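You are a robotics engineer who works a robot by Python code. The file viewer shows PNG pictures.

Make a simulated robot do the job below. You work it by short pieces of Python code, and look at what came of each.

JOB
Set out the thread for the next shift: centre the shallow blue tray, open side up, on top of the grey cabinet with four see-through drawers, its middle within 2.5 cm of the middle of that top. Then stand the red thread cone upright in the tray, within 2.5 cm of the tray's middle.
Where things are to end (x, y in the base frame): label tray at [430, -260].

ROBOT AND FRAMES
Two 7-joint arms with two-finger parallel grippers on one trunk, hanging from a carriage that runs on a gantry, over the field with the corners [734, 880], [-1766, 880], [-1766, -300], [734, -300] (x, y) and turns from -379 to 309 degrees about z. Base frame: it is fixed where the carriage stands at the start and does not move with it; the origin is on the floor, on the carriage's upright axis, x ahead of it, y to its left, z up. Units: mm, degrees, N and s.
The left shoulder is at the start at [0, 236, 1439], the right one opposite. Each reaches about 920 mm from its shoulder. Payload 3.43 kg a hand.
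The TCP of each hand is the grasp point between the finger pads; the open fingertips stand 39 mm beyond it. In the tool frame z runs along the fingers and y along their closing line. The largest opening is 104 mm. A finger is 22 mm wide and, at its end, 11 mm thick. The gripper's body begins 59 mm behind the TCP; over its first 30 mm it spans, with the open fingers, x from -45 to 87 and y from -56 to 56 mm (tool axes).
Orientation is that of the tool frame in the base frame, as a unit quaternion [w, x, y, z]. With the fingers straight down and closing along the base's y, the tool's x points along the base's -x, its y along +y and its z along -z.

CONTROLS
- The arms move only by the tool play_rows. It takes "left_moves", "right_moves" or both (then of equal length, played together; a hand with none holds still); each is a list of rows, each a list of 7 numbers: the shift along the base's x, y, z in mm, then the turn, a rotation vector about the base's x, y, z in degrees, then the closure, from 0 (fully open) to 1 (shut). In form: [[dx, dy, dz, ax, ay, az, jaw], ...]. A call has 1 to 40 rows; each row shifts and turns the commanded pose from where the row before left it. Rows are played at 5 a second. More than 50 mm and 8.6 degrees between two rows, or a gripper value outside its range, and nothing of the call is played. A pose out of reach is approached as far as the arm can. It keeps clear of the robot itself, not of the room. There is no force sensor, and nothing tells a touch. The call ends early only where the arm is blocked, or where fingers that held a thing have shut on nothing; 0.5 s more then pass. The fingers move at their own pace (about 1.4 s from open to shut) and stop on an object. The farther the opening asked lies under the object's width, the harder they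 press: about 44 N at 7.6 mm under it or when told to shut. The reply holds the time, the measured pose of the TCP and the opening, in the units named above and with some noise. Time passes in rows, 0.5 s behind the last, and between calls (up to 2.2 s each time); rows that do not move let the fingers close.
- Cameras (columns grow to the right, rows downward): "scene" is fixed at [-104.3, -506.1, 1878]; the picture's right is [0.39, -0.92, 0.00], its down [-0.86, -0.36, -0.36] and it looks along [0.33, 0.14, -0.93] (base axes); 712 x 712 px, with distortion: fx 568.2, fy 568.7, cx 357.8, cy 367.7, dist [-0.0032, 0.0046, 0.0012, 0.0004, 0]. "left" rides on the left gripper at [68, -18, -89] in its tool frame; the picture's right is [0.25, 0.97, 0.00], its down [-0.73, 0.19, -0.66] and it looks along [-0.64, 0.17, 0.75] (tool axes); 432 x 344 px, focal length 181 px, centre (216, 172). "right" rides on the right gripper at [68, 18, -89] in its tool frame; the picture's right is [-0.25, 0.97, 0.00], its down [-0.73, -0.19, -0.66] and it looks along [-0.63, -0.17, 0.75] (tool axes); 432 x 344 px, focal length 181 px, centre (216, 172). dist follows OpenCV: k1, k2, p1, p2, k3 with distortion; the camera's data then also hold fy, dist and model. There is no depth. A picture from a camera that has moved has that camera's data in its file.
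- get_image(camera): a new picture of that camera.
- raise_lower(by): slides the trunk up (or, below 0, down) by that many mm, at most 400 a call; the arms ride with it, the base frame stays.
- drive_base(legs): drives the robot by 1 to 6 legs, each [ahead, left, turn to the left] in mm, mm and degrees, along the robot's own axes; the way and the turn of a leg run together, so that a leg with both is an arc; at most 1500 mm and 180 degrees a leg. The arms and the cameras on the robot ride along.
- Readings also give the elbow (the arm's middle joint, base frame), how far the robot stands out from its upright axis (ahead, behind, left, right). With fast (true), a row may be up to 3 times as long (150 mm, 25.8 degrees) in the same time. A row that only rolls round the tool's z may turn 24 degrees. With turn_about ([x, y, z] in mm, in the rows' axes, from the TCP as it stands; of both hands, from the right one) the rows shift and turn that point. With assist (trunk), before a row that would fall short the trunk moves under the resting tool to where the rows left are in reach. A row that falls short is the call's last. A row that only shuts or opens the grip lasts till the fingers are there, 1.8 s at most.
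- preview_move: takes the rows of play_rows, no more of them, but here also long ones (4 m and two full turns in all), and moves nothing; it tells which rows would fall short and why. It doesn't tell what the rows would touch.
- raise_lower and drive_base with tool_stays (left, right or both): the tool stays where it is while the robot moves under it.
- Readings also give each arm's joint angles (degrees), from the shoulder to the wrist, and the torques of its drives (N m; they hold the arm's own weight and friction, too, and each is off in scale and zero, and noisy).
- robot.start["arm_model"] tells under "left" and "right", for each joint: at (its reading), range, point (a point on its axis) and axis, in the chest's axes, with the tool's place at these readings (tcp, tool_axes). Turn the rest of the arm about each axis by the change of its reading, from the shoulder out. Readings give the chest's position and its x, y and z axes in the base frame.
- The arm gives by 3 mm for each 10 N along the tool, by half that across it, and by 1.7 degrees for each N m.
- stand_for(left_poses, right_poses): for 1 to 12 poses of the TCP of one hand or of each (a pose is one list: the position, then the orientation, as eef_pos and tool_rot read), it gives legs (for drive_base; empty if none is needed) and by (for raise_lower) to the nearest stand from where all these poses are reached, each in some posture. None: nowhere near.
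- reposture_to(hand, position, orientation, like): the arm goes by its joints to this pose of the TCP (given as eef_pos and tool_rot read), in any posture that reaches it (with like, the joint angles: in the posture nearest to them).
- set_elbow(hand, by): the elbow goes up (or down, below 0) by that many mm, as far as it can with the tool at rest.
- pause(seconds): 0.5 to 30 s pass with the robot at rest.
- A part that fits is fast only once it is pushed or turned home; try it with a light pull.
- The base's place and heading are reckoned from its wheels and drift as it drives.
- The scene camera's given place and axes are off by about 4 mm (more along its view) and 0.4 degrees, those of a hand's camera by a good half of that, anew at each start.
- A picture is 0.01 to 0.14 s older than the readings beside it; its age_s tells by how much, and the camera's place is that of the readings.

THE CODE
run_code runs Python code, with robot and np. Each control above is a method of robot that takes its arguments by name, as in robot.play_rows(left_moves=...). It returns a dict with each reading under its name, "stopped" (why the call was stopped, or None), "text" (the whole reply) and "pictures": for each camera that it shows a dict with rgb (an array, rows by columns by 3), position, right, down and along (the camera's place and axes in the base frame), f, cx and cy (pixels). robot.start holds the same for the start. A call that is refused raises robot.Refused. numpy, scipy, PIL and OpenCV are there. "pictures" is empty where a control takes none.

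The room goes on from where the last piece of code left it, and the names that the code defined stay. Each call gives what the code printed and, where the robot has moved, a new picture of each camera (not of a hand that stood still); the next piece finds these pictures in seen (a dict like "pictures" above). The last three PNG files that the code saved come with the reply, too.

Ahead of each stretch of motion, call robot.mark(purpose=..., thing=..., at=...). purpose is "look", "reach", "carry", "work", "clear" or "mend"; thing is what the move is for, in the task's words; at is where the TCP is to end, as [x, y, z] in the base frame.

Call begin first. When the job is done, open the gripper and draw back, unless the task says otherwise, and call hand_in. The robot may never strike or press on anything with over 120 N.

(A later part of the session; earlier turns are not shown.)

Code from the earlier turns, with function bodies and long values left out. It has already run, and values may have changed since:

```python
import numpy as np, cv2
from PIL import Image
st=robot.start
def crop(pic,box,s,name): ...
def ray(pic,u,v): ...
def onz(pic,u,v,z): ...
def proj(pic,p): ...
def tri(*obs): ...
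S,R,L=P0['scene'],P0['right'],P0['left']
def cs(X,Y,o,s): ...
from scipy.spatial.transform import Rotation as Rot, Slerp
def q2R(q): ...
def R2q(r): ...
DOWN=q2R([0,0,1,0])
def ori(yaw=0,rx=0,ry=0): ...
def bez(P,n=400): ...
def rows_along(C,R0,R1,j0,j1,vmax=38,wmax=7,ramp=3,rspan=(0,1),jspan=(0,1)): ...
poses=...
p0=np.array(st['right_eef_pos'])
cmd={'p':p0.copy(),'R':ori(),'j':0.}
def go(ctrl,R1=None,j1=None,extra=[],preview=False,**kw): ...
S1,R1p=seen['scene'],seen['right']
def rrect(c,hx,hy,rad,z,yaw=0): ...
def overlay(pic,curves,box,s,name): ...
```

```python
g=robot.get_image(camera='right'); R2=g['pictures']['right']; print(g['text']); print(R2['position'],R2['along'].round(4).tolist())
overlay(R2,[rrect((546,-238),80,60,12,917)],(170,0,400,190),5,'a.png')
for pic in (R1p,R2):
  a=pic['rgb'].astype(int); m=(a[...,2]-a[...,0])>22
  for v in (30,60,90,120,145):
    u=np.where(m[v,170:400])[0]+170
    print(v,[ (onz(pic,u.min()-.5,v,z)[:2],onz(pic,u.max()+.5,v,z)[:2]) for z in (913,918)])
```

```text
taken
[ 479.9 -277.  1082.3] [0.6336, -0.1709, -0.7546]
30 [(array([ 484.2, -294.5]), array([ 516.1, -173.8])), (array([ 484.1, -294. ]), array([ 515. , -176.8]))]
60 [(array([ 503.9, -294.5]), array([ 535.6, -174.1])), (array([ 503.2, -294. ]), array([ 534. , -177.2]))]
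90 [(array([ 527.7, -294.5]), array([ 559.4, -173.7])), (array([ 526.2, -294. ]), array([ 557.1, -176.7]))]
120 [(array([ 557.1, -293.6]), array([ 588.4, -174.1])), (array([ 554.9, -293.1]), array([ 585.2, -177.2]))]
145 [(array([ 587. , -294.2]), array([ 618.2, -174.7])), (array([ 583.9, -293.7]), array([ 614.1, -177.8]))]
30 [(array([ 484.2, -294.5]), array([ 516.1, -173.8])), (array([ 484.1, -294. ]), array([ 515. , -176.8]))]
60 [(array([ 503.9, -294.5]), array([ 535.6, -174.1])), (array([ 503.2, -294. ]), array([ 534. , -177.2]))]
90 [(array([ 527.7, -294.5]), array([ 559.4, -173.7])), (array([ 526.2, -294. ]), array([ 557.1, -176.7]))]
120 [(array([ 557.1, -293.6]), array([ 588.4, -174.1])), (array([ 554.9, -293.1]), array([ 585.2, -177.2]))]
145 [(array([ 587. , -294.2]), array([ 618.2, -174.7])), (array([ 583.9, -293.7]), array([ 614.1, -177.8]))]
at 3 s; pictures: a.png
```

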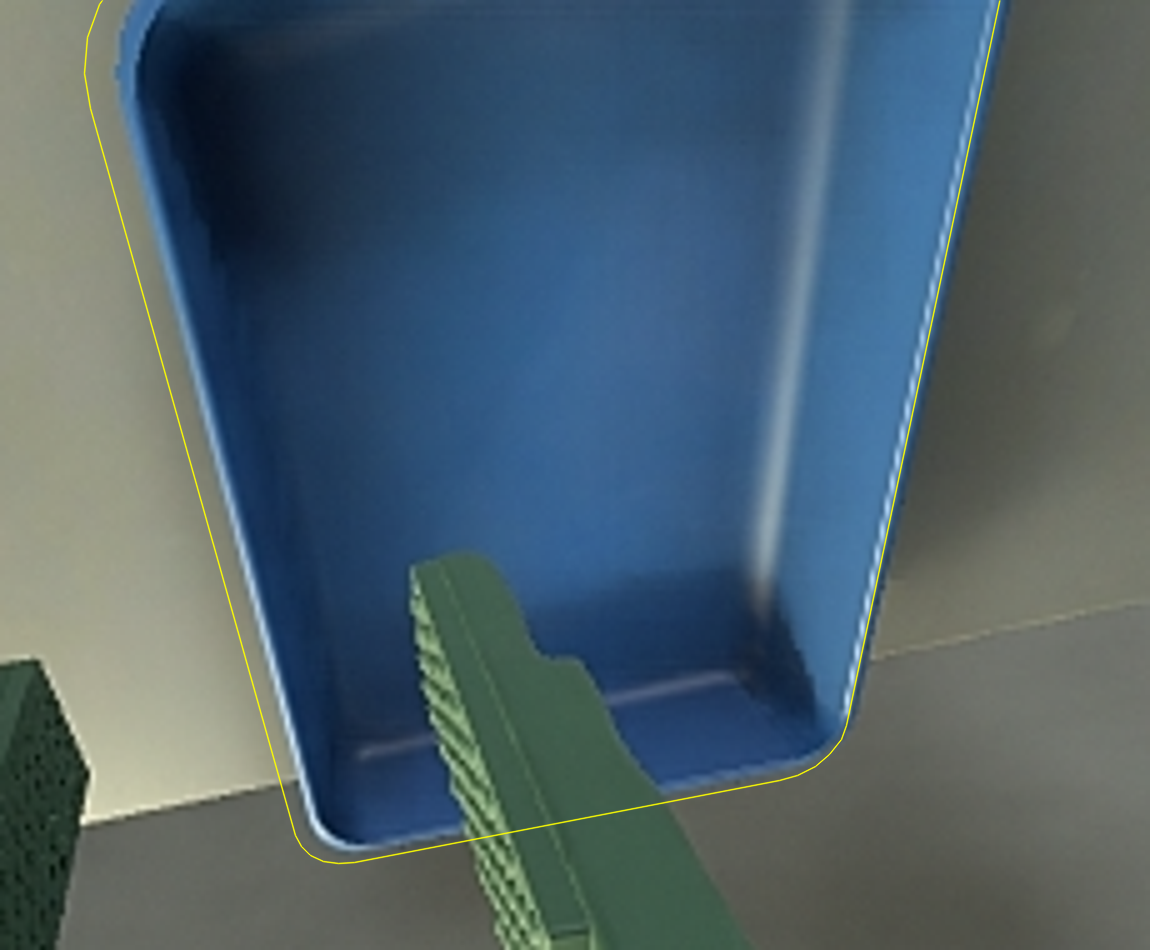

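```python
for a,b in [((443,402),(864,296)),((482,468),(864,378)),((328,606),(1017,478)),((400,672),(992,578))]:
    o,d1=ray(R,*cs(*a,(0,0),3)); _,d2=ray(R,*cs(*b,(0,0),3))
    t=np.linalg.lstsq(np.stack([-d1,d2],1),[0,104,0],rcond=None)[0]
    print(o+t[0]*d1-p0,o+t[1]*d2-p0)
for z in (876,880,884):
    print(z,[onz(S,*cs(*p,(305,165),9),z)[:2] for p in [(208,650),(380,315)]],[onz(R2,*cs(*p,(170,0),5),z)[:2] for p in [(832,20),(767,560)]],[onz(R,*cs(*p,(330,55),9),z)[:2] for p in [(815,190),(610,640)]])
    print('  far',[onz(S,*cs(*p,(305,165),9),z)[:2] for p in [(450,240),(785,352)]],[onz(R2,*cs(*p,(170,0),5),z)[:2] for p in [(370,751),(720,679)]])
```

```text
[-13.1 -50.3 -36. ] [-13.2  53.7 -36. ]
[  8.5 -50.1 -36.2] [  7.7  53.9 -36.7]
[-12.9 -50.1  30.6] [-12.8  53.9  30.8]
[  7.9 -50.   29.9] [ 8. 54. 30.]
876 [array([ 498.6, -183.7]), array([ 600.3, -183.2])] [array([ 498.5, -179.6]), array([ 594.1, -179.1])] [array([ 489.9, -173.5]), array([ 592.3, -175.7])]
  far [array([ 626.8, -190.1]), array([ 627.7, -275.9])] [array([ 623.6, -277.2]), array([ 624.3, -187. ])]
880 [array([ 496.2, -185. ]), array([ 597.4, -184.5])] [array([ 498.1, -181.5]), array([ 591.9, -181. ])] [array([ 487.9, -177.2]), array([ 589.2, -179.4])]
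  far [array([ 623.8, -191.3]), array([ 624.8, -276.8])] [array([ 620.8, -277.2]), array([ 621.5, -188.8])]
884 [array([ 493.8, -186.3]), array([ 594.6, -185.8])] [array([ 497.8, -183.4]), array([ 589.7, -182.9])] [array([ 486. , -180.9]), array([ 586.2, -183. ])]
  far [array([ 620.9, -192.6]), array([ 621.9, -277.7])] [array([ 618. , -277.2]), array([ 618.7, -190.5])]
at 3 s; pictures: none, as the robot has not moved
```

```python
robot.mark(purpose='reach',thing='shallow blue tray',at=[546,-297,932])
r=go([[546,-297.3,932]],R1=ori(rx=5),j1=.72,vmax=22,ramp=2,extra=[[0,0,0,0,0,0,1.0]])
```

```text
6 rows; stopped: None | cmd [ 546.  -297.3  932. ] | meas [545.9, -295.9, 930.9] [-0.001, 0.001, 0.999, 0.046] 3.3
[8.2, 19.1, 15.3, 56.1, 148.8, 111.5, 135.6] [0.04, 25.26, 19.25, 7.03, 0.11, 0.35, 0.17]
at 6 s; pictures: scene, right
```

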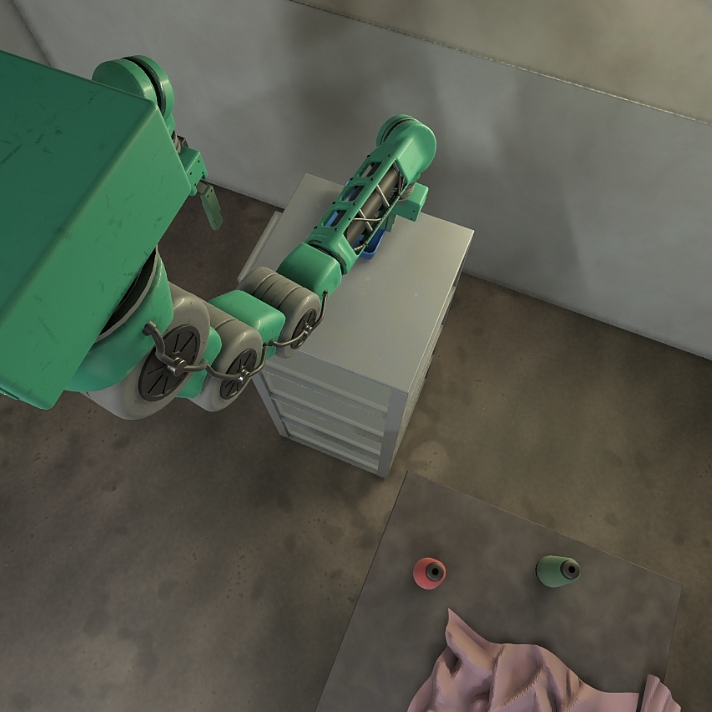

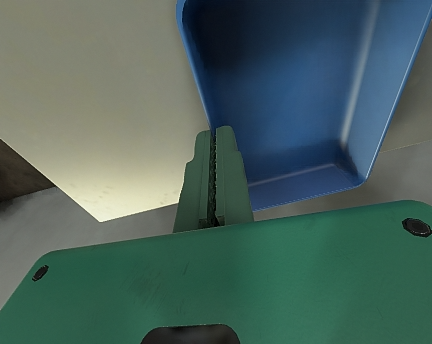

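```python
R3=seen['right']
for u,v in [(431,22),(400,97),(368,177),(300,200),(180,30),(203,110)]: print(onz(R3,u,v,917))
robot.mark(purpose='carry',thing='shallow blue tray',at=[434,-324,932])
r=go([[546,-297.3,975],[434,-324,975],[434,-324,932.3]],vmax=22,ramp=4)
```

```text
[ 508.6 -176.6  917. ]
[ 545.  -177.4  917. ]
[ 613.5 -177.8  917. ]
[ 623.3 -234.9  917. ]
[ 480.6 -294.1  917. ]
[ 518.2 -295.1  917. ]
11 rows; stopped: None | cmd [ 434.  -324.   932.3] | meas [434.2, -325.0, 931.4] [0.0, 0.001, 0.999, 0.047] 3.3
[14.0, -5.8, 23.7, 78.7, 143.6, 121.2, 125.1] [-0.32, 16.0, 16.52, 6.75, -0.04, 0.13, 0.2]
at 8 s; pictures: scene, right
```

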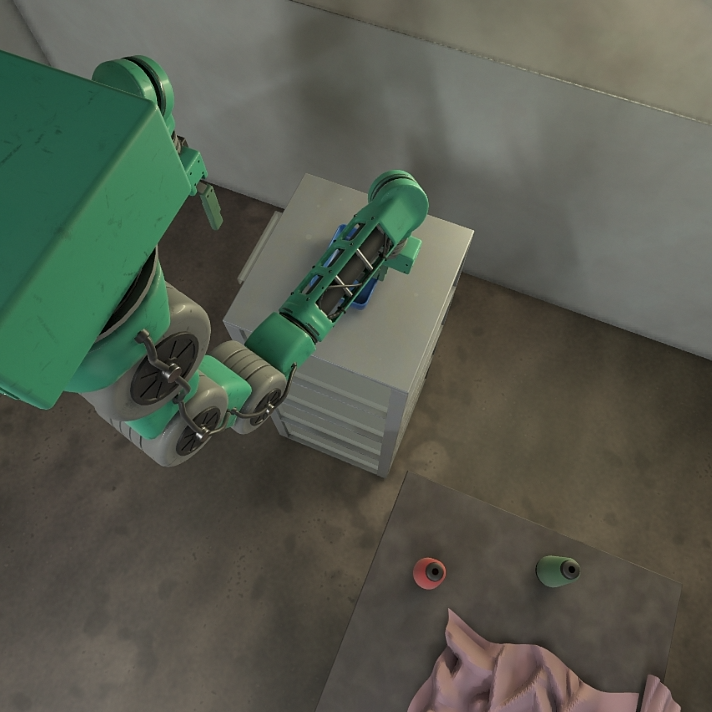

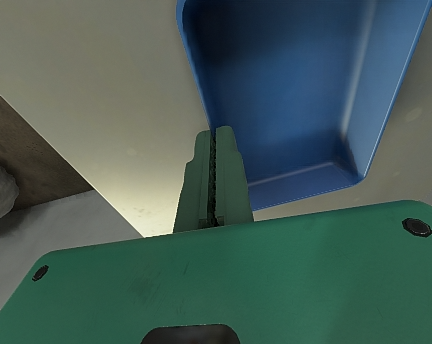

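```python
pa=cmd['p'].copy(); pb=pa+[0,-2.5,30]
C=np.vstack([bez([pa,pb],30),bez([pb,pb+[0,-7,85],[260,-450,1075],[110,-520,1060],[35,-568,1025]])[1:]])
rows=rows_along(C,cmd['R'],ori(-90),.68,0.,vmax=38,ramp=3,rspan=(.1,1),jspan=(.08,.6))
print(len(rows),robot.preview_move(right_moves=rows+[[-64,-47,-60,0,0,0,0],[0,0,-130,0,0,0,0]])['text'])
print(np.cumsum(np.array(rows)[:,:6],0)+np.r_[pa,0,0,0])
```

```text
18 every row is in reach
[[ 434.  -324.7  940.5    0.     0.     0. ]
 [ 434.  -326.3  960.4    0.     0.     0. ]
 [ 426.4 -333.7  989.7   -0.1    0.1   -1.2]
 [ 404.9 -349.2 1012.5   -0.3    0.3   -7.8]
 [ 378.6 -366.8 1027.7   -0.6    0.6  -14.3]
 [ 350.3 -384.9 1038.3   -0.9    0.9  -20.9]
 [ 321.1 -403.1 1045.8   -1.2    1.2  -27.5]
 [ 291.4 -421.1 1051.    -1.5    1.5  -34.1]
 [ 261.2 -439.  1054.3   -1.8    1.8  -40.6]
 [ 230.8 -456.6 1055.9   -2.1    2.1  -47.2]
 [ 200.3 -474.1 1056.1   -2.3    2.3  -53.8]
 [ 169.6 -491.3 1054.7   -2.6    2.6  -60.4]
 [ 139.  -508.4 1051.7   -2.9    2.9  -66.9]
 [ 108.5 -525.3 1047.    -3.2    3.2  -73.5]
 [  78.4 -542.2 1040.3   -3.5    3.5  -80.1]
 [  53.9 -556.4 1032.7   -3.7    3.7  -85.6]
 [  39.6 -565.1 1027.1   -3.9    3.9  -88.8]
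 [  35.  -568.  1025.    -3.9    3.9  -89.9]]
at 8 s; pictures: scene
```

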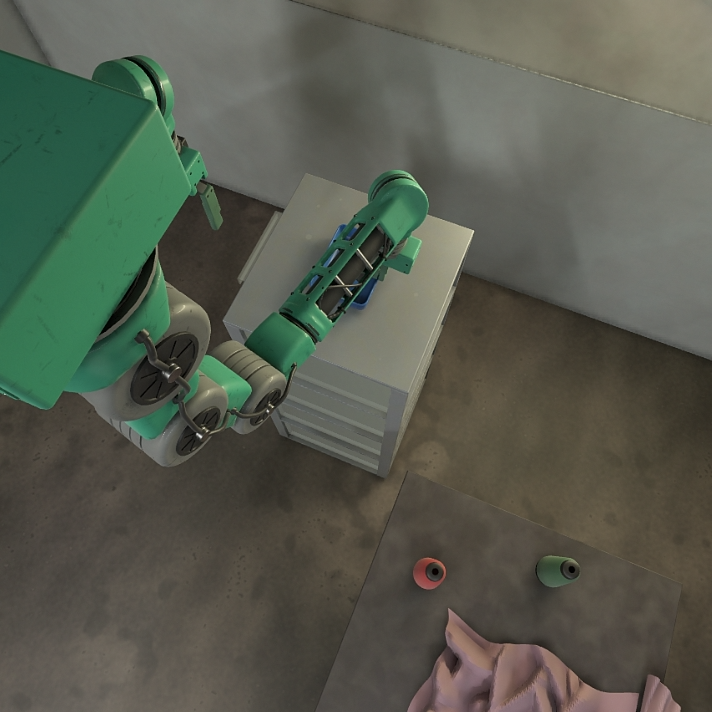

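```python
def play(rows,R1):
    r=robot.play_rows(right_moves=rows)
    cmd.update(p=cmd['p']+np.array(rows)[:,:3].sum(0),R=R1,j=rows[-1][6])
    print(len(rows),'rows; stopped:',r['stopped'],'| cmd',cmd['p'],'| meas',r['right_eef_pos'],r['right_tool_rot'],r['right_opening'])
    print(r['right_joint angles'],r['right_joint torques'])
    return r
robot.mark(purpose='clear',thing='shallow blue tray',at=[434,-324,932])
r=play([[0,0,0,0,0,0,.68]],cmd['R'])
if r['right_opening']>20:
    robot.mark(purpose='reach',thing='red thread cone',at=[35,-568,1025])
    r=play(rows,ori(-90))
```

```text
1 rows; stopped: None | cmd [ 434.  -324.   932.3] | meas [434.0, -324.6, 930.8] [0.001, 0.001, 0.999, 0.043] 33.0
[13.8, -6.0, 23.6, 78.9, 143.5, 120.7, 125.6] [-0.28, 16.29, 17.13, 7.38, 0.08, 0.32, 0.19]
18 rows; stopped: None | cmd [  35. -568. 1025.] | meas [34.8, -569.0, 1023.9] [0.0, 0.706, 0.708, -0.002] 103.5
[83.9, -29.8, 33.7, 106.3, 124.1, 142.3, 130.2] [-0.5, 8.77, 15.0, 6.97, -0.13, 0.34, 0.15]
at 14 s; pictures: scene, right
```

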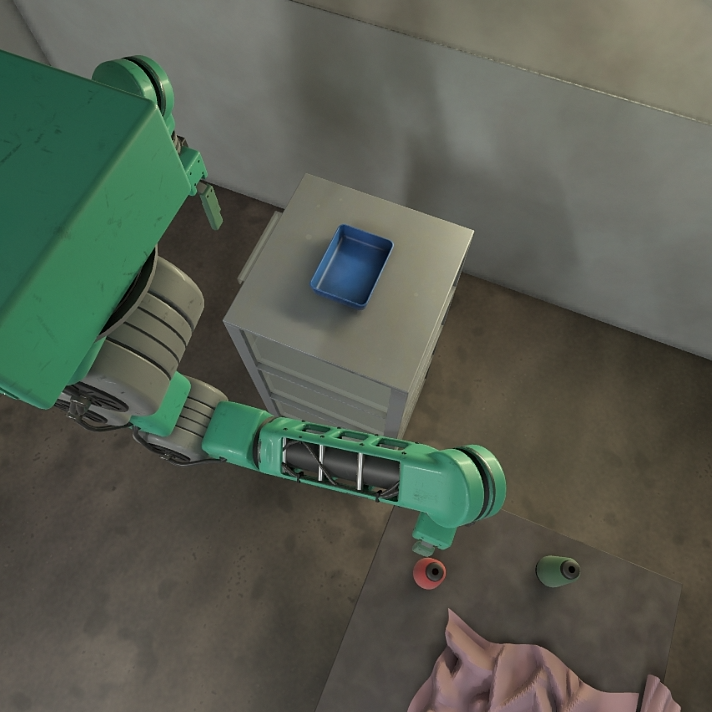

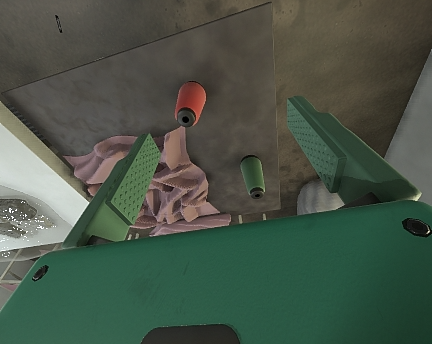

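```python
S4,R4=seen['scene'],seen['right']
print('red top',tri((S,*cs(527,473,(400,540),15)),(R4,185.3,118.3)))
print('green top',tri((S,*cs(703,440,(525,540),15)),(R4,257,194.3)))
print('table corner',tri((S,407,470),(R4,271.5,2.5)),tri((S,682,583),(R4,280,209)))
crop(R4,(160,70,225,135),15,'a.png')
crop(R4,(225,145,285,205),15,'b.png')
overlay(S4,[rrect((434.5,-266),80,60,12,917),rrect((435.7,-266.3),193,192.5,1,877)],(210,160,490,410),4,'c.png')
```

```text
red top (array([ -27.7, -616.1,  829.1]), [2.4, 2.4])
green top (array([  68.3, -836.5,  825.9]), [2.1, 2.1])
table corner (array([ 160.7, -511.6,  633. ]), [0.4, 0.4]) (array([  146.4, -1077.6,   705.7]), [1.9, 1.9])
at 14 s; pictures: a.png, b.png, c.png
```

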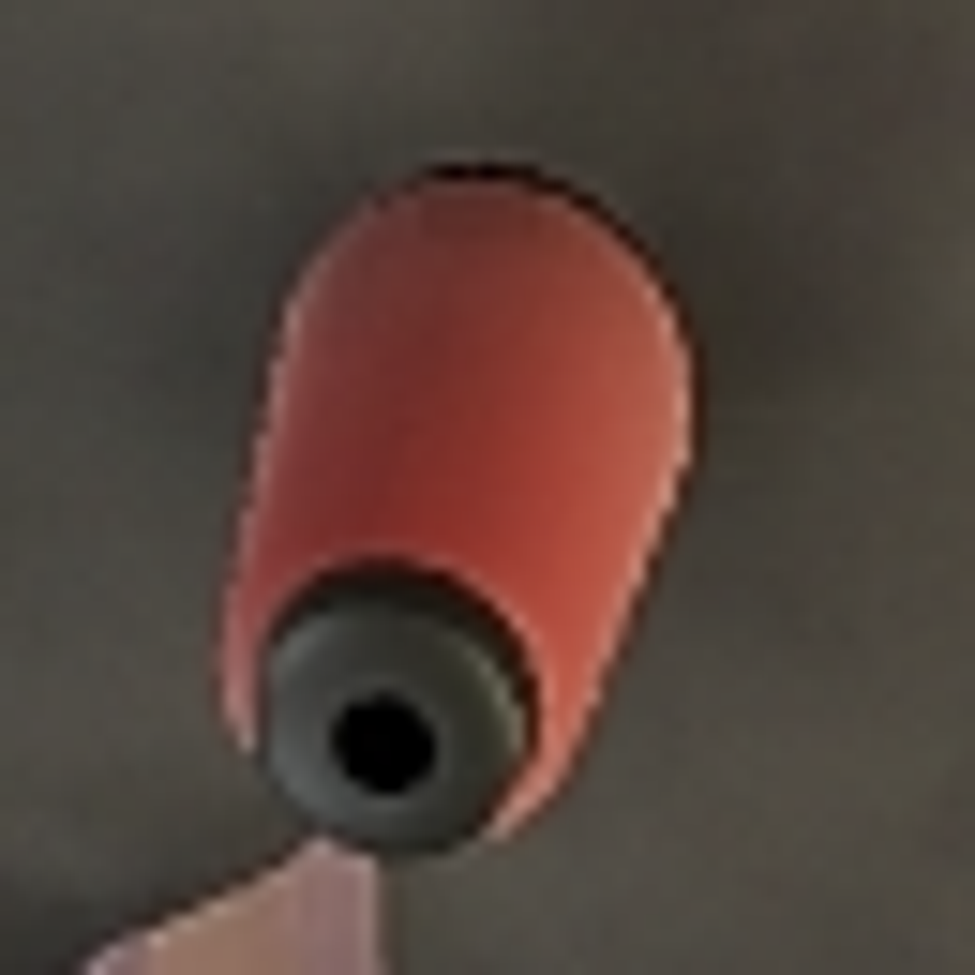

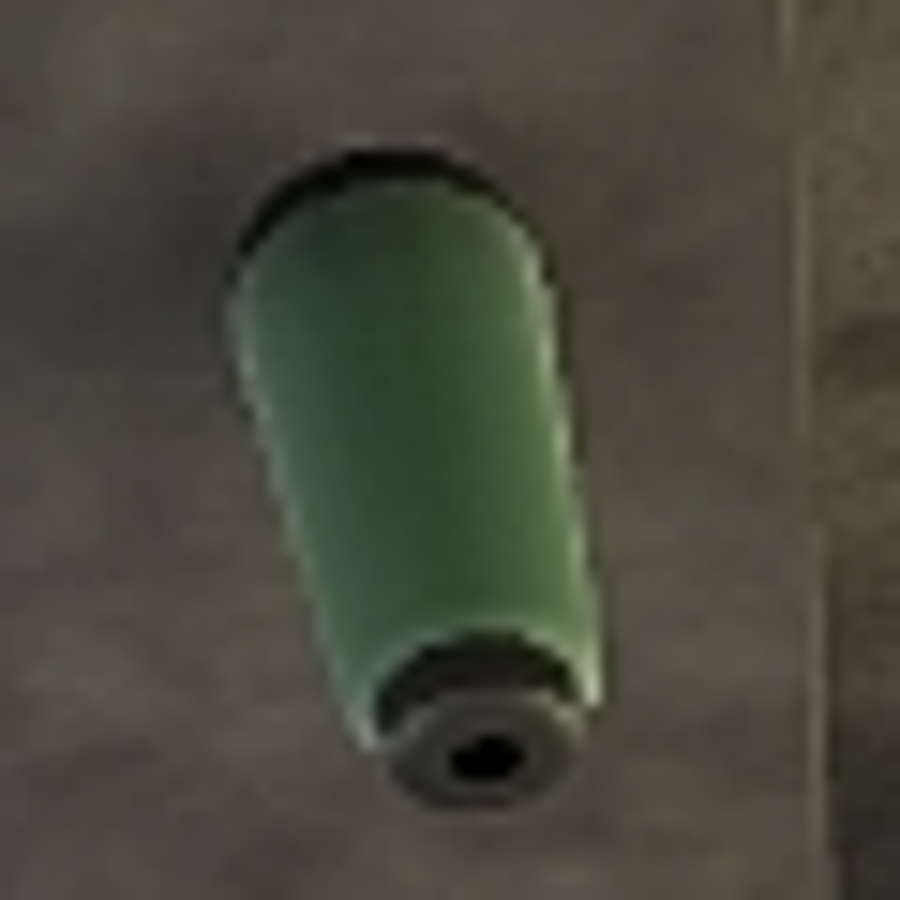

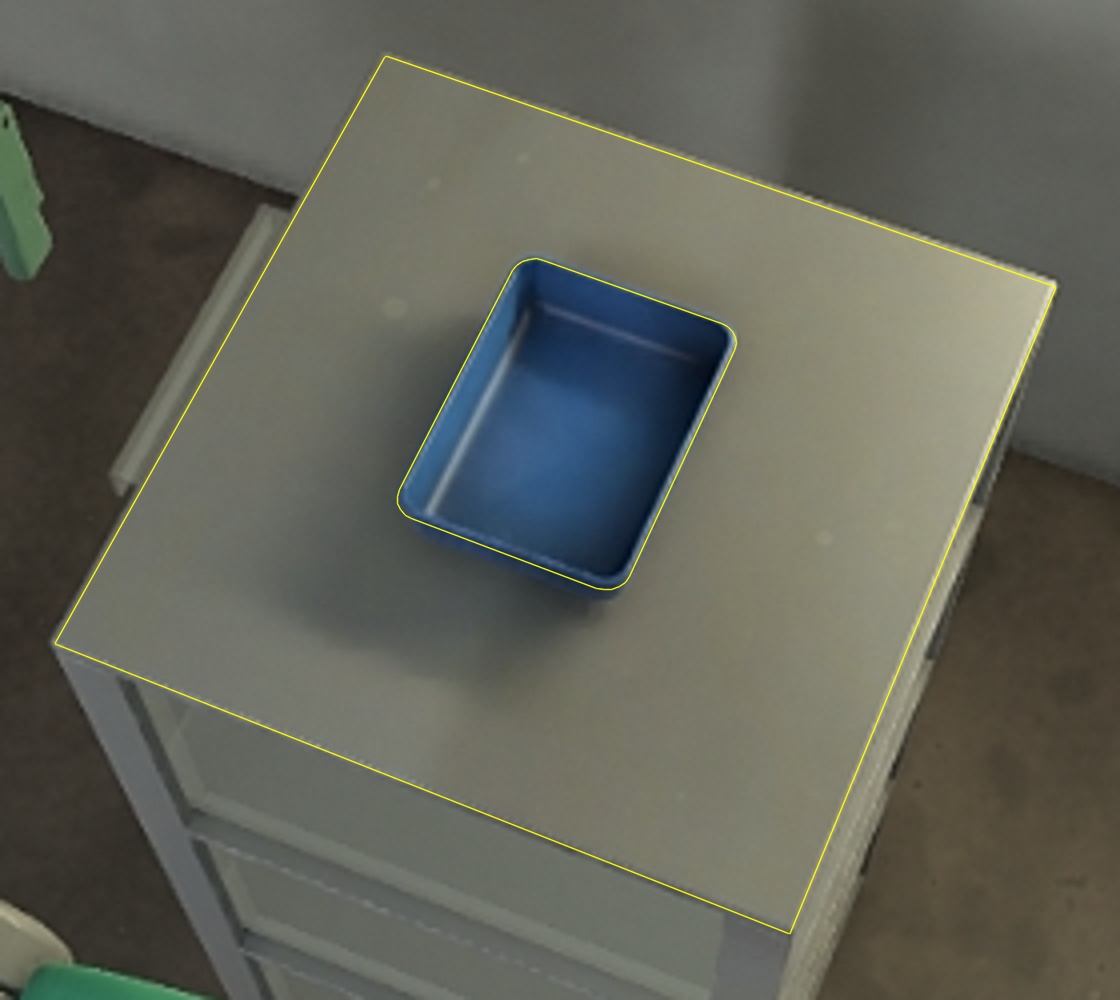

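```python
def fix(pic,Rt):
    q=dict(pic); q['position']=np.array(pic['position'])-Rt.apply([2.5,1.9,-2.]); return q
R4c=fix(R4,ori(-90))
pt,e=tri((S,*cs(527,473,(400,540),15)),(R4c,*cs(383,745,(160,70),15))); print(pt,e,onz(R4c,*cs(383,745,(160,70),15),826))
robot.mark(purpose='reach',thing='red thread cone',at=[-29,-616,815])
r=go([[-5,-598,1005],[-29,-615,975],[-29,-615,890]],vmax=32)
```

```text
[ -28.  -615.6  836.8] [2.0, 2.0] [ -32.3 -618.4  826. ]
9 rows; stopped: None | cmd [ -29. -615.  890.] | meas [-28.2, -615.9, 889.2] [-0.001, 0.706, 0.708, -0.001] 103.5
[94.2, -15.2, 18.2, 88.9, 143.2, 112.1, 139.1] [-0.52, 12.28, 15.07, 7.06, -0.01, 0.23, 0.2]
at 16 s; pictures: scene, right
```

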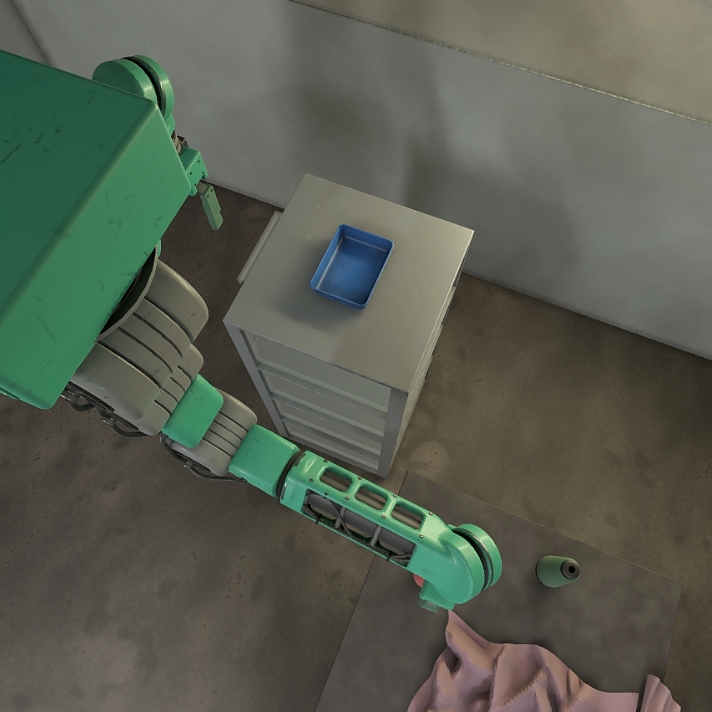

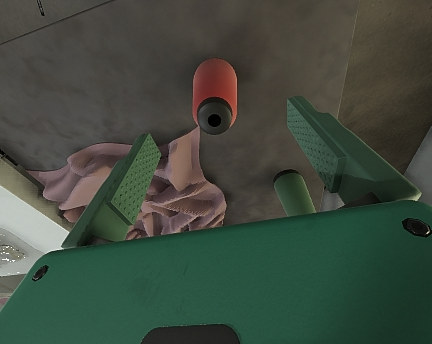

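```python
R5=seen['right']; R5c=fix(R5,ori(-90))
def dark(pic,u,v,w,th):
    a=pic['rgb'].astype(float).sum(2)[v-w:v+w+1,u-w:u+w+1]; m=np.clip(th-a,0,th*.5); yy,xx=np.mgrid[v-w:v+w+1,u-w:u+w+1]
    m=m*(((xx-u)**2+(yy-v)**2)<=w*w)
    return (m*xx).sum()/m.sum(),(m*yy).sum()/m.sum()
h5=dark(R5,214,120,9,90); h4=dark(R4,185,119,6,90); hs=dark(S,435,571,6,90); print(h5,h4,hs)
print(tri((R5c,*h5),(R4c,*h4)),tri((R5c,*h5),(S,*hs)),tri((R5c,*h5),(R4c,*h4),(S,*hs)))
print('cloth tip',tri((S,*cs(240,553,(380,450),3.5)),(R5c,199,126)))
crop(R5,(175,50,255,145),11,'a.png')
crop(R5,(260,160,330,225),12,'b.png')
# table edges from the hand views
for z in (690,700,710,720):
    print(z,'front edge x',onz(S,407,470,z)[0],onz(S,682,583,z)[0],onz(R4c,271.5,2.5,z)[0],onz(R4c,280,209,z)[0],onz(R5c,359,0,z)[0],onz(R5c,339,110,z)[0],'side y',onz(S,407,470,z)[1],onz(R4c,271.5,2.5,z)[1],onz(R5c,0,43,z)[1])
```

```text
(np.float64(214.06210475109452), np.float64(120.06113183071186)) (np.float64(185.13602187286398), np.float64(119.17908407382092)) (np.float64(434.7230471271788), np.float64(571.1930277598451))
(array([ -31. , -616.7,  829.6]), [0.3, 0.3]) (array([ -28.6, -616.7,  831.8]), [2.4, 2.4]) (array([ -29. , -615.8,  833.8]), [1.9, 1.0, 2.9])
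cloth tip (array([ -70.2, -674.7,  711.7]), [2.2, 2.2])
690 front edge x 148.94293889435886 151.72042197506312 145.2062075441792 145.53077567506148 148.1280838444878 149.42112333917268 side y -511.16268203399846 -512.8867985070688 -508.51023511104165
700 front edge x 146.811264324541 149.56536791803399 142.97512634807134 143.29198319050312 142.5091202263527 143.7567580533871 side y -511.1200668653621 -512.6471501700037 -509.9986397770865
710 front edge x 144.67958975472322 147.41031386100485 140.7440451519635 141.05319070594476 136.8901566082176 138.09239276760155 side y -511.07745169672575 -512.4075018329387 -511.4870444431314
720 front edge x 142.54791518490538 145.25525980397566 138.51296395585564 138.81439822138637 131.27119299008248 132.428027481816 side y -511.0348365280894 -512.1678534958736 -512.9754491091763
at 16 s; pictures: a.png, b.png
```

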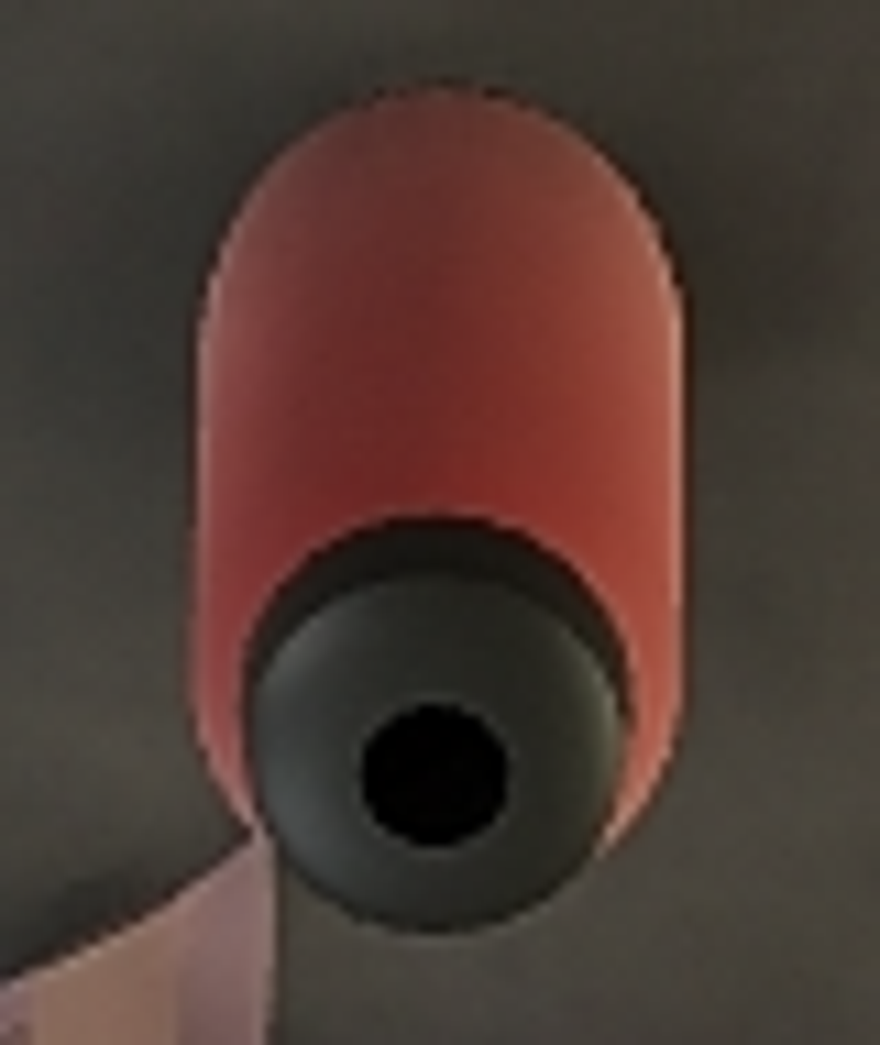

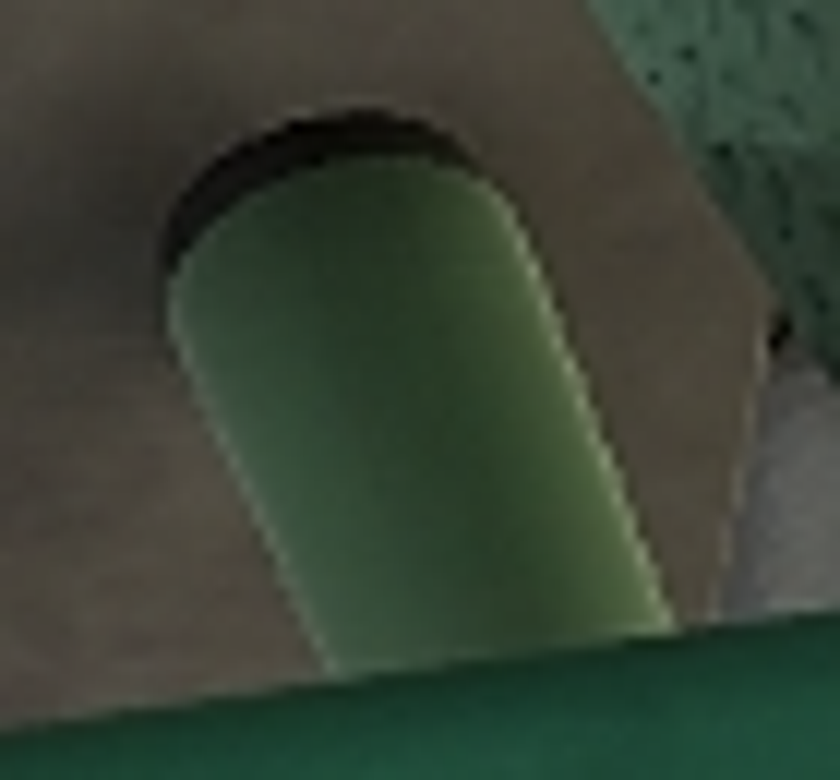

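```python
print('cab top by hand cam',tri((fix(R,ori()),268.3,163.3),(fix(R2,ori()),128,177),(fix(R3,ori(rx=5)),100.7,221.7)))
robot.mark(purpose='reach',thing='red thread cone',at=[-31,-616,816])
r=go([[-31.5,-616,860],[-31.5,-616,816]],j1=.25,vmax=24,ramp=2,extra=[[0,0,0,0,0,0,1.0]])
```

```text
cab top by hand cam (array([ 629.8, -459.3,  875.8]), [0.9, 0.5, 0.9])
6 rows; stopped: None | cmd [ -31.5 -616.   816. ] | meas [-30.7, -616.5, 816.1] [0.001, 0.705, 0.709, -0.001] 44.6
[94.7, -10.2, 11.7, 79.6, 150.5, 97.1, 145.6] [-0.18, 12.17, 14.28, 7.03, 0.0, 0.24, 0.18]
at 19 s; pictures: scene, right
```

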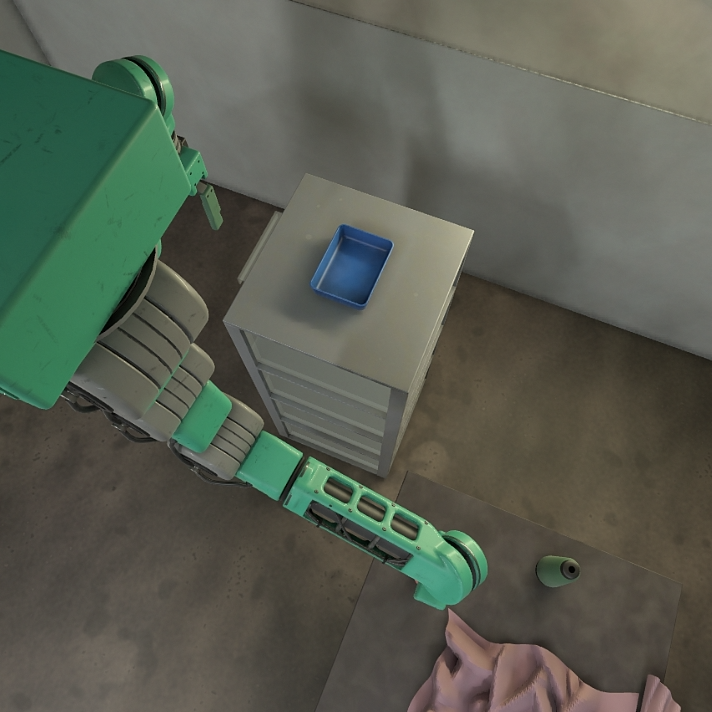

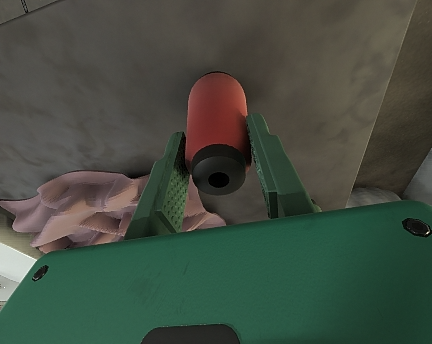

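```python
R6=seen['right']; R6c=fix(R6,ori(-90))
h6=dark(R6,218,180,14,60); print(h6,tri((R6c,*h6),(R5c,*h5)))
def edge_u(pic,v,u0,w=6):
    a=pic['rgb'].astype(float)[v,u0-w:u0+w+1].sum(1); i=a.argmax(); return u0-w+i
pts6=[(edge_u(R6,v,u),v) for u,v in[(413,10),(385,98),(356,183)]]; pts5=[(edge_u(R5,v,u),v) for u,v in[(357,10),(348,60),(340,105)]]; pts4=[(edge_u(R4,v,u),v) for u,v in[(272,20),(275,100),(278,170)]]
print(pts6,pts5,pts4)
for z in (694,700,706): print(z,*[np.array([onz(p,*q,z)[0] for q in pts]) for p,pts in((R4c,pts4),(R5c,pts5),(R6c,pts6))])
pa=cmd['p'].copy(); T=np.array([434.5,-265.5,1015])
C=np.vstack([bez([pa,pa+[0,0,170],[40,-590,1068],[190,-490,1082]]),bez([[190,-490,1082],[310,-410,1093],T+[-10,-10,110],T+[0,0,75],T])[1:]])
rows=rows_along(C,cmd['R'],ori(0),1,1,vmax=36,ramp=4,rspan=(.12,.9))
print(len(rows),robot.preview_move(right_moves=rows)['text'])
print(np.cumsum(np.array(rows)[:,:6],0)+np.r_[pa,0,0,0])
```

```text
(np.float64(218.19604804339403), np.float64(179.43846054500838)) (array([ -30.8, -617.4,  827.4]), [0.3, 0.3])
[(np.int64(413), 10), (np.int64(382), 98), (np.int64(353), 183)] [(np.int64(357), 10), (np.int64(348), 60), (np.int64(339), 105)] [(np.int64(275), 20), (np.int64(275), 100), (np.int64(278), 170)]
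694 [149.1 143.3 143.4] [145.8 146.3 145.7] [148.6 147.8 147.7]
700 [147.7 142.  142. ] [142.4 143.  142.3] [143.9 143.1 143. ]
706 [146.3 140.6 140.7] [139.  139.6 139. ] [139.1 138.3 138.3]
27 every row is in reach
[[ -31.5 -616.   822.1    0.     0.     0. ]
 [ -31.1 -615.9  836.9    0.     0.     0. ]
 [ -29.7 -615.3  860.3    0.     0.     0. ]
 [ -25.8 -613.7  892.2    0.     0.     0. ]
 [ -18.3 -610.5  926.1    0.     0.     2.1]
 [  -6.9 -605.3  958.5    0.     0.     7. ]
 [   9.  -597.6  988.5    0.     0.    12. ]
 [  29.3 -587.2 1014.6    0.     0.    17. ]
 [  53.4 -574.1 1036.1    0.     0.    22. ]
 [  80.  -559.  1052.6    0.     0.    26.9]
 [ 108.  -542.3 1064.8    0.     0.    31.9]
 [ 136.7 -524.6 1073.3    0.     0.    36.9]
 [ 165.6 -506.1 1079.     0.     0.    41.9]
 [ 194.5 -487.  1082.4    0.     0.    46.8]
 [ 222.7 -466.7 1085.5    0.     0.    51.8]
 [ 249.9 -445.3 1089.     0.     0.    56.8]
 [ 276.4 -423.  1092.5    0.     0.    61.8]
 [ 302.2 -399.9 1095.8    0.     0.    66.7]
 [ 327.5 -376.2 1098.5    0.     0.    71.7]
 [ 352.4 -351.9 1100.1    0.     0.    76.7]
 [ 376.9 -327.1 1099.6    0.     0.    81.6]
 [ 400.7 -302.2 1094.7    0.     0.    86.6]
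 [ 421.8 -279.4 1079.7    0.     0.    90. ]
 [ 432.  -268.2 1053.9    0.     0.    90. ]
 [ 434.2 -265.8 1032.4    0.     0.    90. ]
 [ 434.5 -265.5 1019.4    0.     0.    90. ]
 [ 434.5 -265.5 1015.     0.     0.    90. ]]
at 19 s; pictures: scene
```

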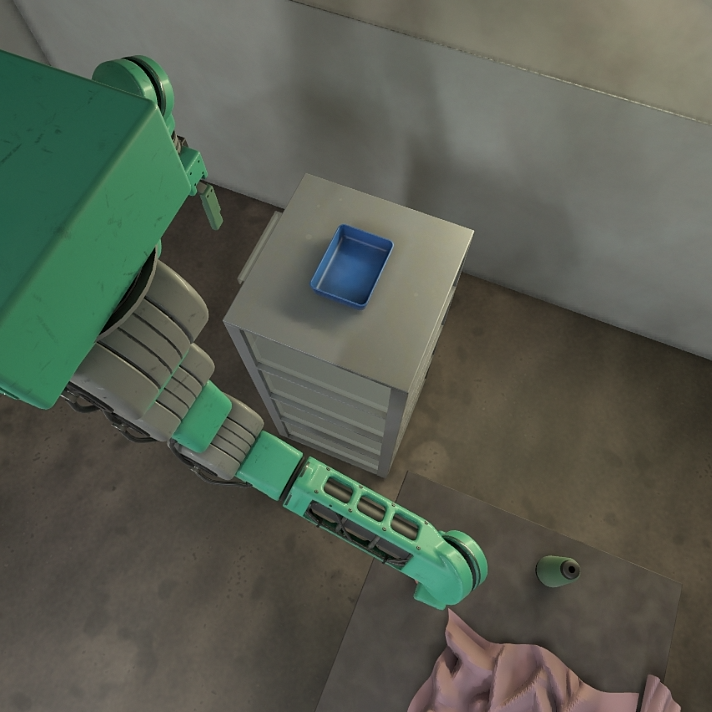

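```python
robot.mark(purpose='carry',thing='red thread cone',at=[434.5,-265.5,994])
r=play(rows,ori(0))
```

```text
27 rows; stopped: None | cmd [ 434.5 -265.5 1015. ] | meas [434.5, -263.8, 1012.4] [0.0, 0.001, 1.0, -0.001] 44.6
[3.7, -6.2, 23.9, 91.3, 125.8, 140.1, 122.3] [-0.49, 17.48, 17.51, 7.05, -0.09, 0.23, 0.21]
at 25 s; pictures: scene, right
```

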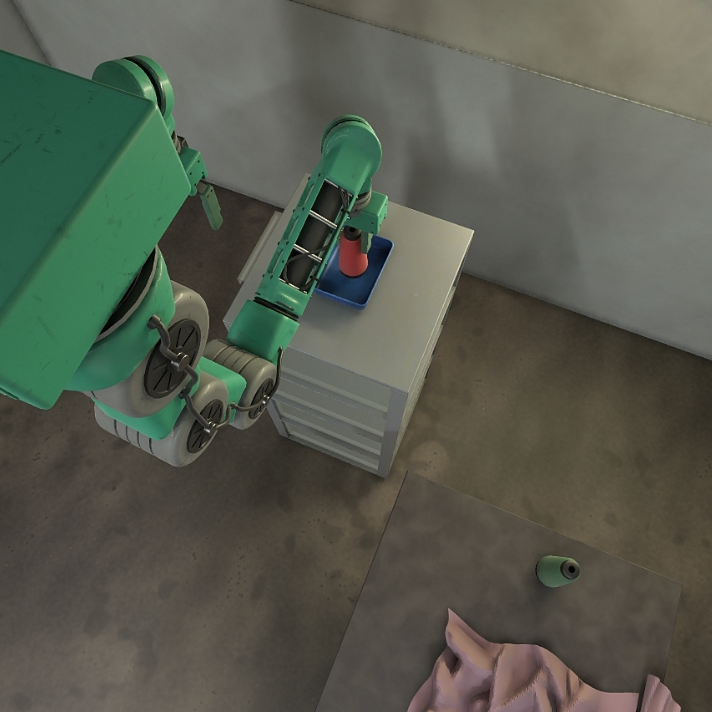

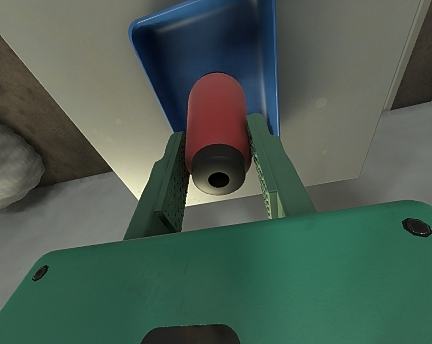

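```python
R7=seen['right']; R7c=fix(R7,ori())
print([onz(R7c,u,v,917)[:2] for u,v in[(140,66),(165,117),(275,10),(279,110),(160,10)]], dark(R7,218,180,14,60), R7['position'])
robot.mark(purpose='carry',thing='red thread cone',at=[434.5,-266,994])
r=go([[434.5,-266.3,994.5]],vmax=6.5,ramp=2)
```

```text
[array([ 385.8, -322.8]), array([ 435., -322.]), array([ 378.5, -205.6]), array([ 457.9, -205.3]), array([ 356.5, -289. ])] (np.float64(218.40036106096375), np.float64(179.4378558533537)) [ 367.  -246.6 1101.3]
5 rows; stopped: None | cmd [ 434.5 -266.3  994.5] | meas [434.3, -265.5, 993.7] [0.0, 0.001, 1.0, 0.0] 44.6
[3.9, -5.7, 21.5, 90.7, 129.2, 135.5, 125.4] [-0.12, 17.55, 17.28, 7.38, 0.06, 0.19, 0.19]
at 26 s; pictures: scene, right
```

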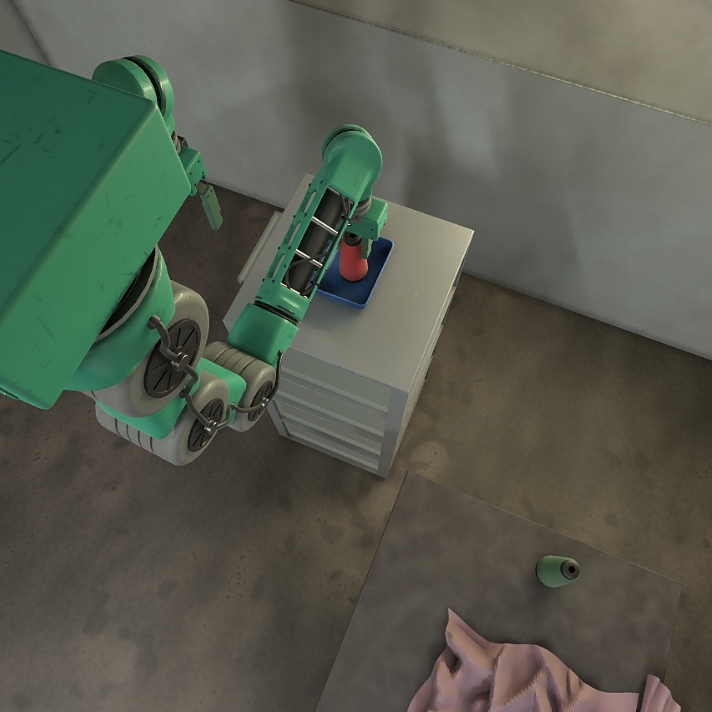

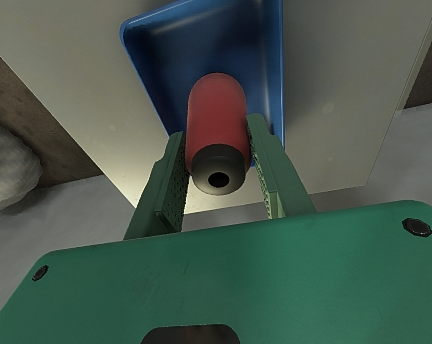

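```python
robot.mark(purpose='carry',thing='red thread cone',at=[434.5,-266,992])
r=play([[0,0,-2.5,0,0,0,1]],cmd['R'])
```

```text
1 rows; stopped: None | cmd [ 434.5 -266.3  992. ] | meas [434.7, -265.7, 993.6] [0.0, 0.001, 1.0, 0.0] 44.6
[3.9, -5.6, 21.4, 90.6, 129.3, 135.4, 125.5] [-0.03, 15.74, 15.19, 6.14, -0.03, 0.12, 0.16]
at 26 s; pictures: scene
```

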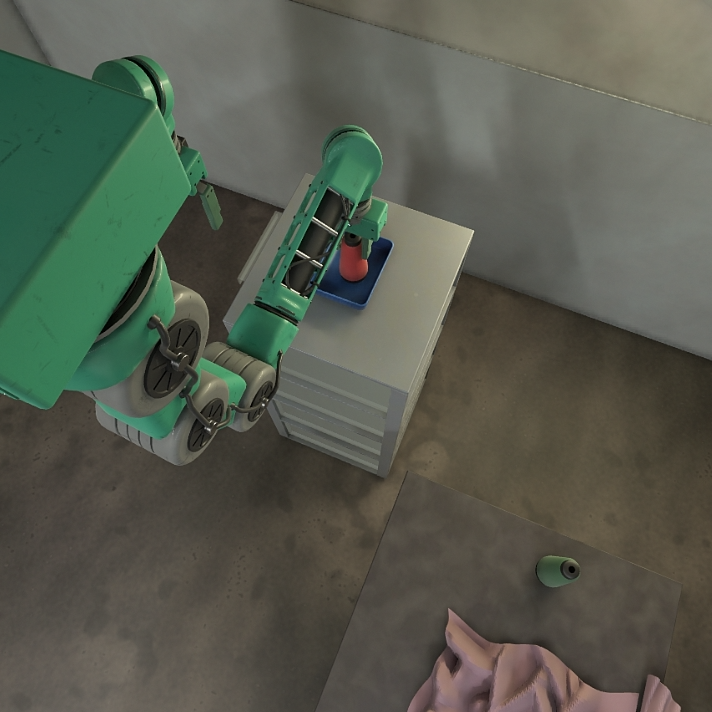

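```python
pa=cmd['p'].copy(); pb=pa+[0,0,65]; E=[400,-420,1135]
C=np.vstack([bez([pa,pb],30),bez([pb,pb+[0,0,70],E])[1:]])
rows=[[0,0,0,0,0,0,.2]]+rows_along(C,cmd['R'],cmd['R'],.2,0,vmax=34,ramp=3,jspan=(0,.25))
pv=robot.preview_move(right_moves=rows)['text']; print(pv)
if 'every row' in pv:
    robot.mark(purpose='clear',thing='red thread cone',at=E)
    r=play(rows,cmd['R'])
```

```text
every row is in reach
12 rows; stopped: None | cmd [ 400. -420. 1135.] | meas [400.1, -419.5, 1136.6] [0.0, -0.001, 1.0, -0.001] 103.5
[24.7, -18.7, 65.2, 71.6, 105.4, 164.3, 80.8] [-0.19, 15.48, 19.82, 6.79, -0.09, 0.19, 0.17]
at 30 s; pictures: scene, right
```

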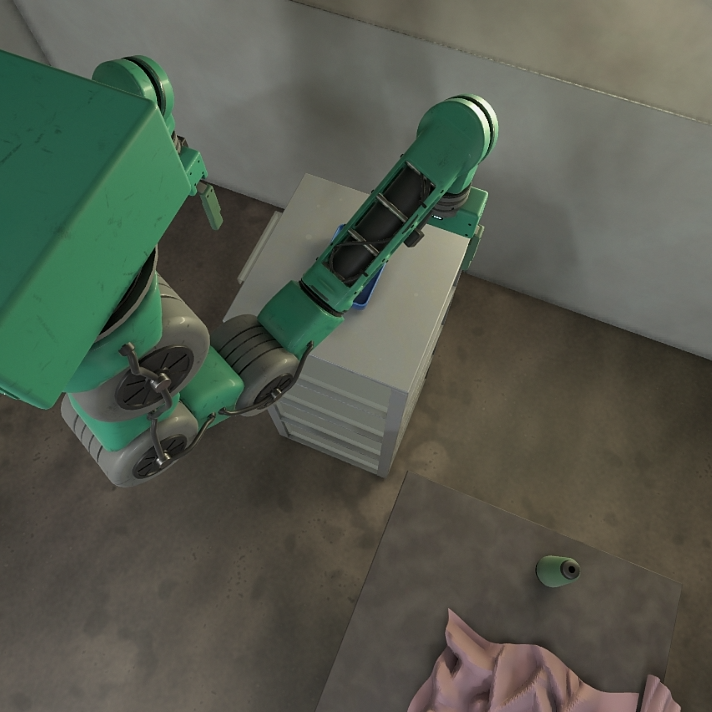

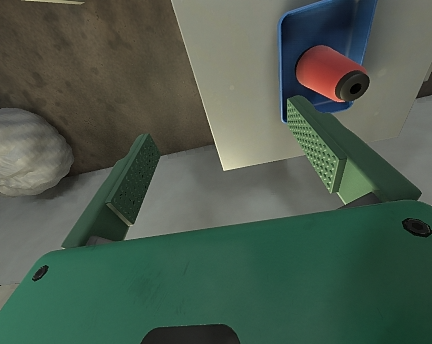

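```python
R8=fix(seen['right'],ori()); L8=robot.get_image(camera='left')['pictures']['left']
def circ(c,r,z): a=np.linspace(0,2*np.pi,40); return np.stack([c[0]+r*np.cos(a),c[1]+r*np.sin(a),np.full(40,z)],1)
print('cone tip',onz(R8,*dark(R8,355,88,7,90),1005.5))
cv=[rrect((434.5,-264.5),80,60,12,917),circ((434.5,-265.5),31,879),circ((434.5,-265.5),6,1005.5)]
overlay(R8,cv,(220,0,432,180),5,'a.png'); overlay(L8,cv,(0,0,216,200),5,'b.png')
```

```text
cone tip [ 436.1 -268.  1005.5]
at 30 s; pictures: a.png, b.png
```

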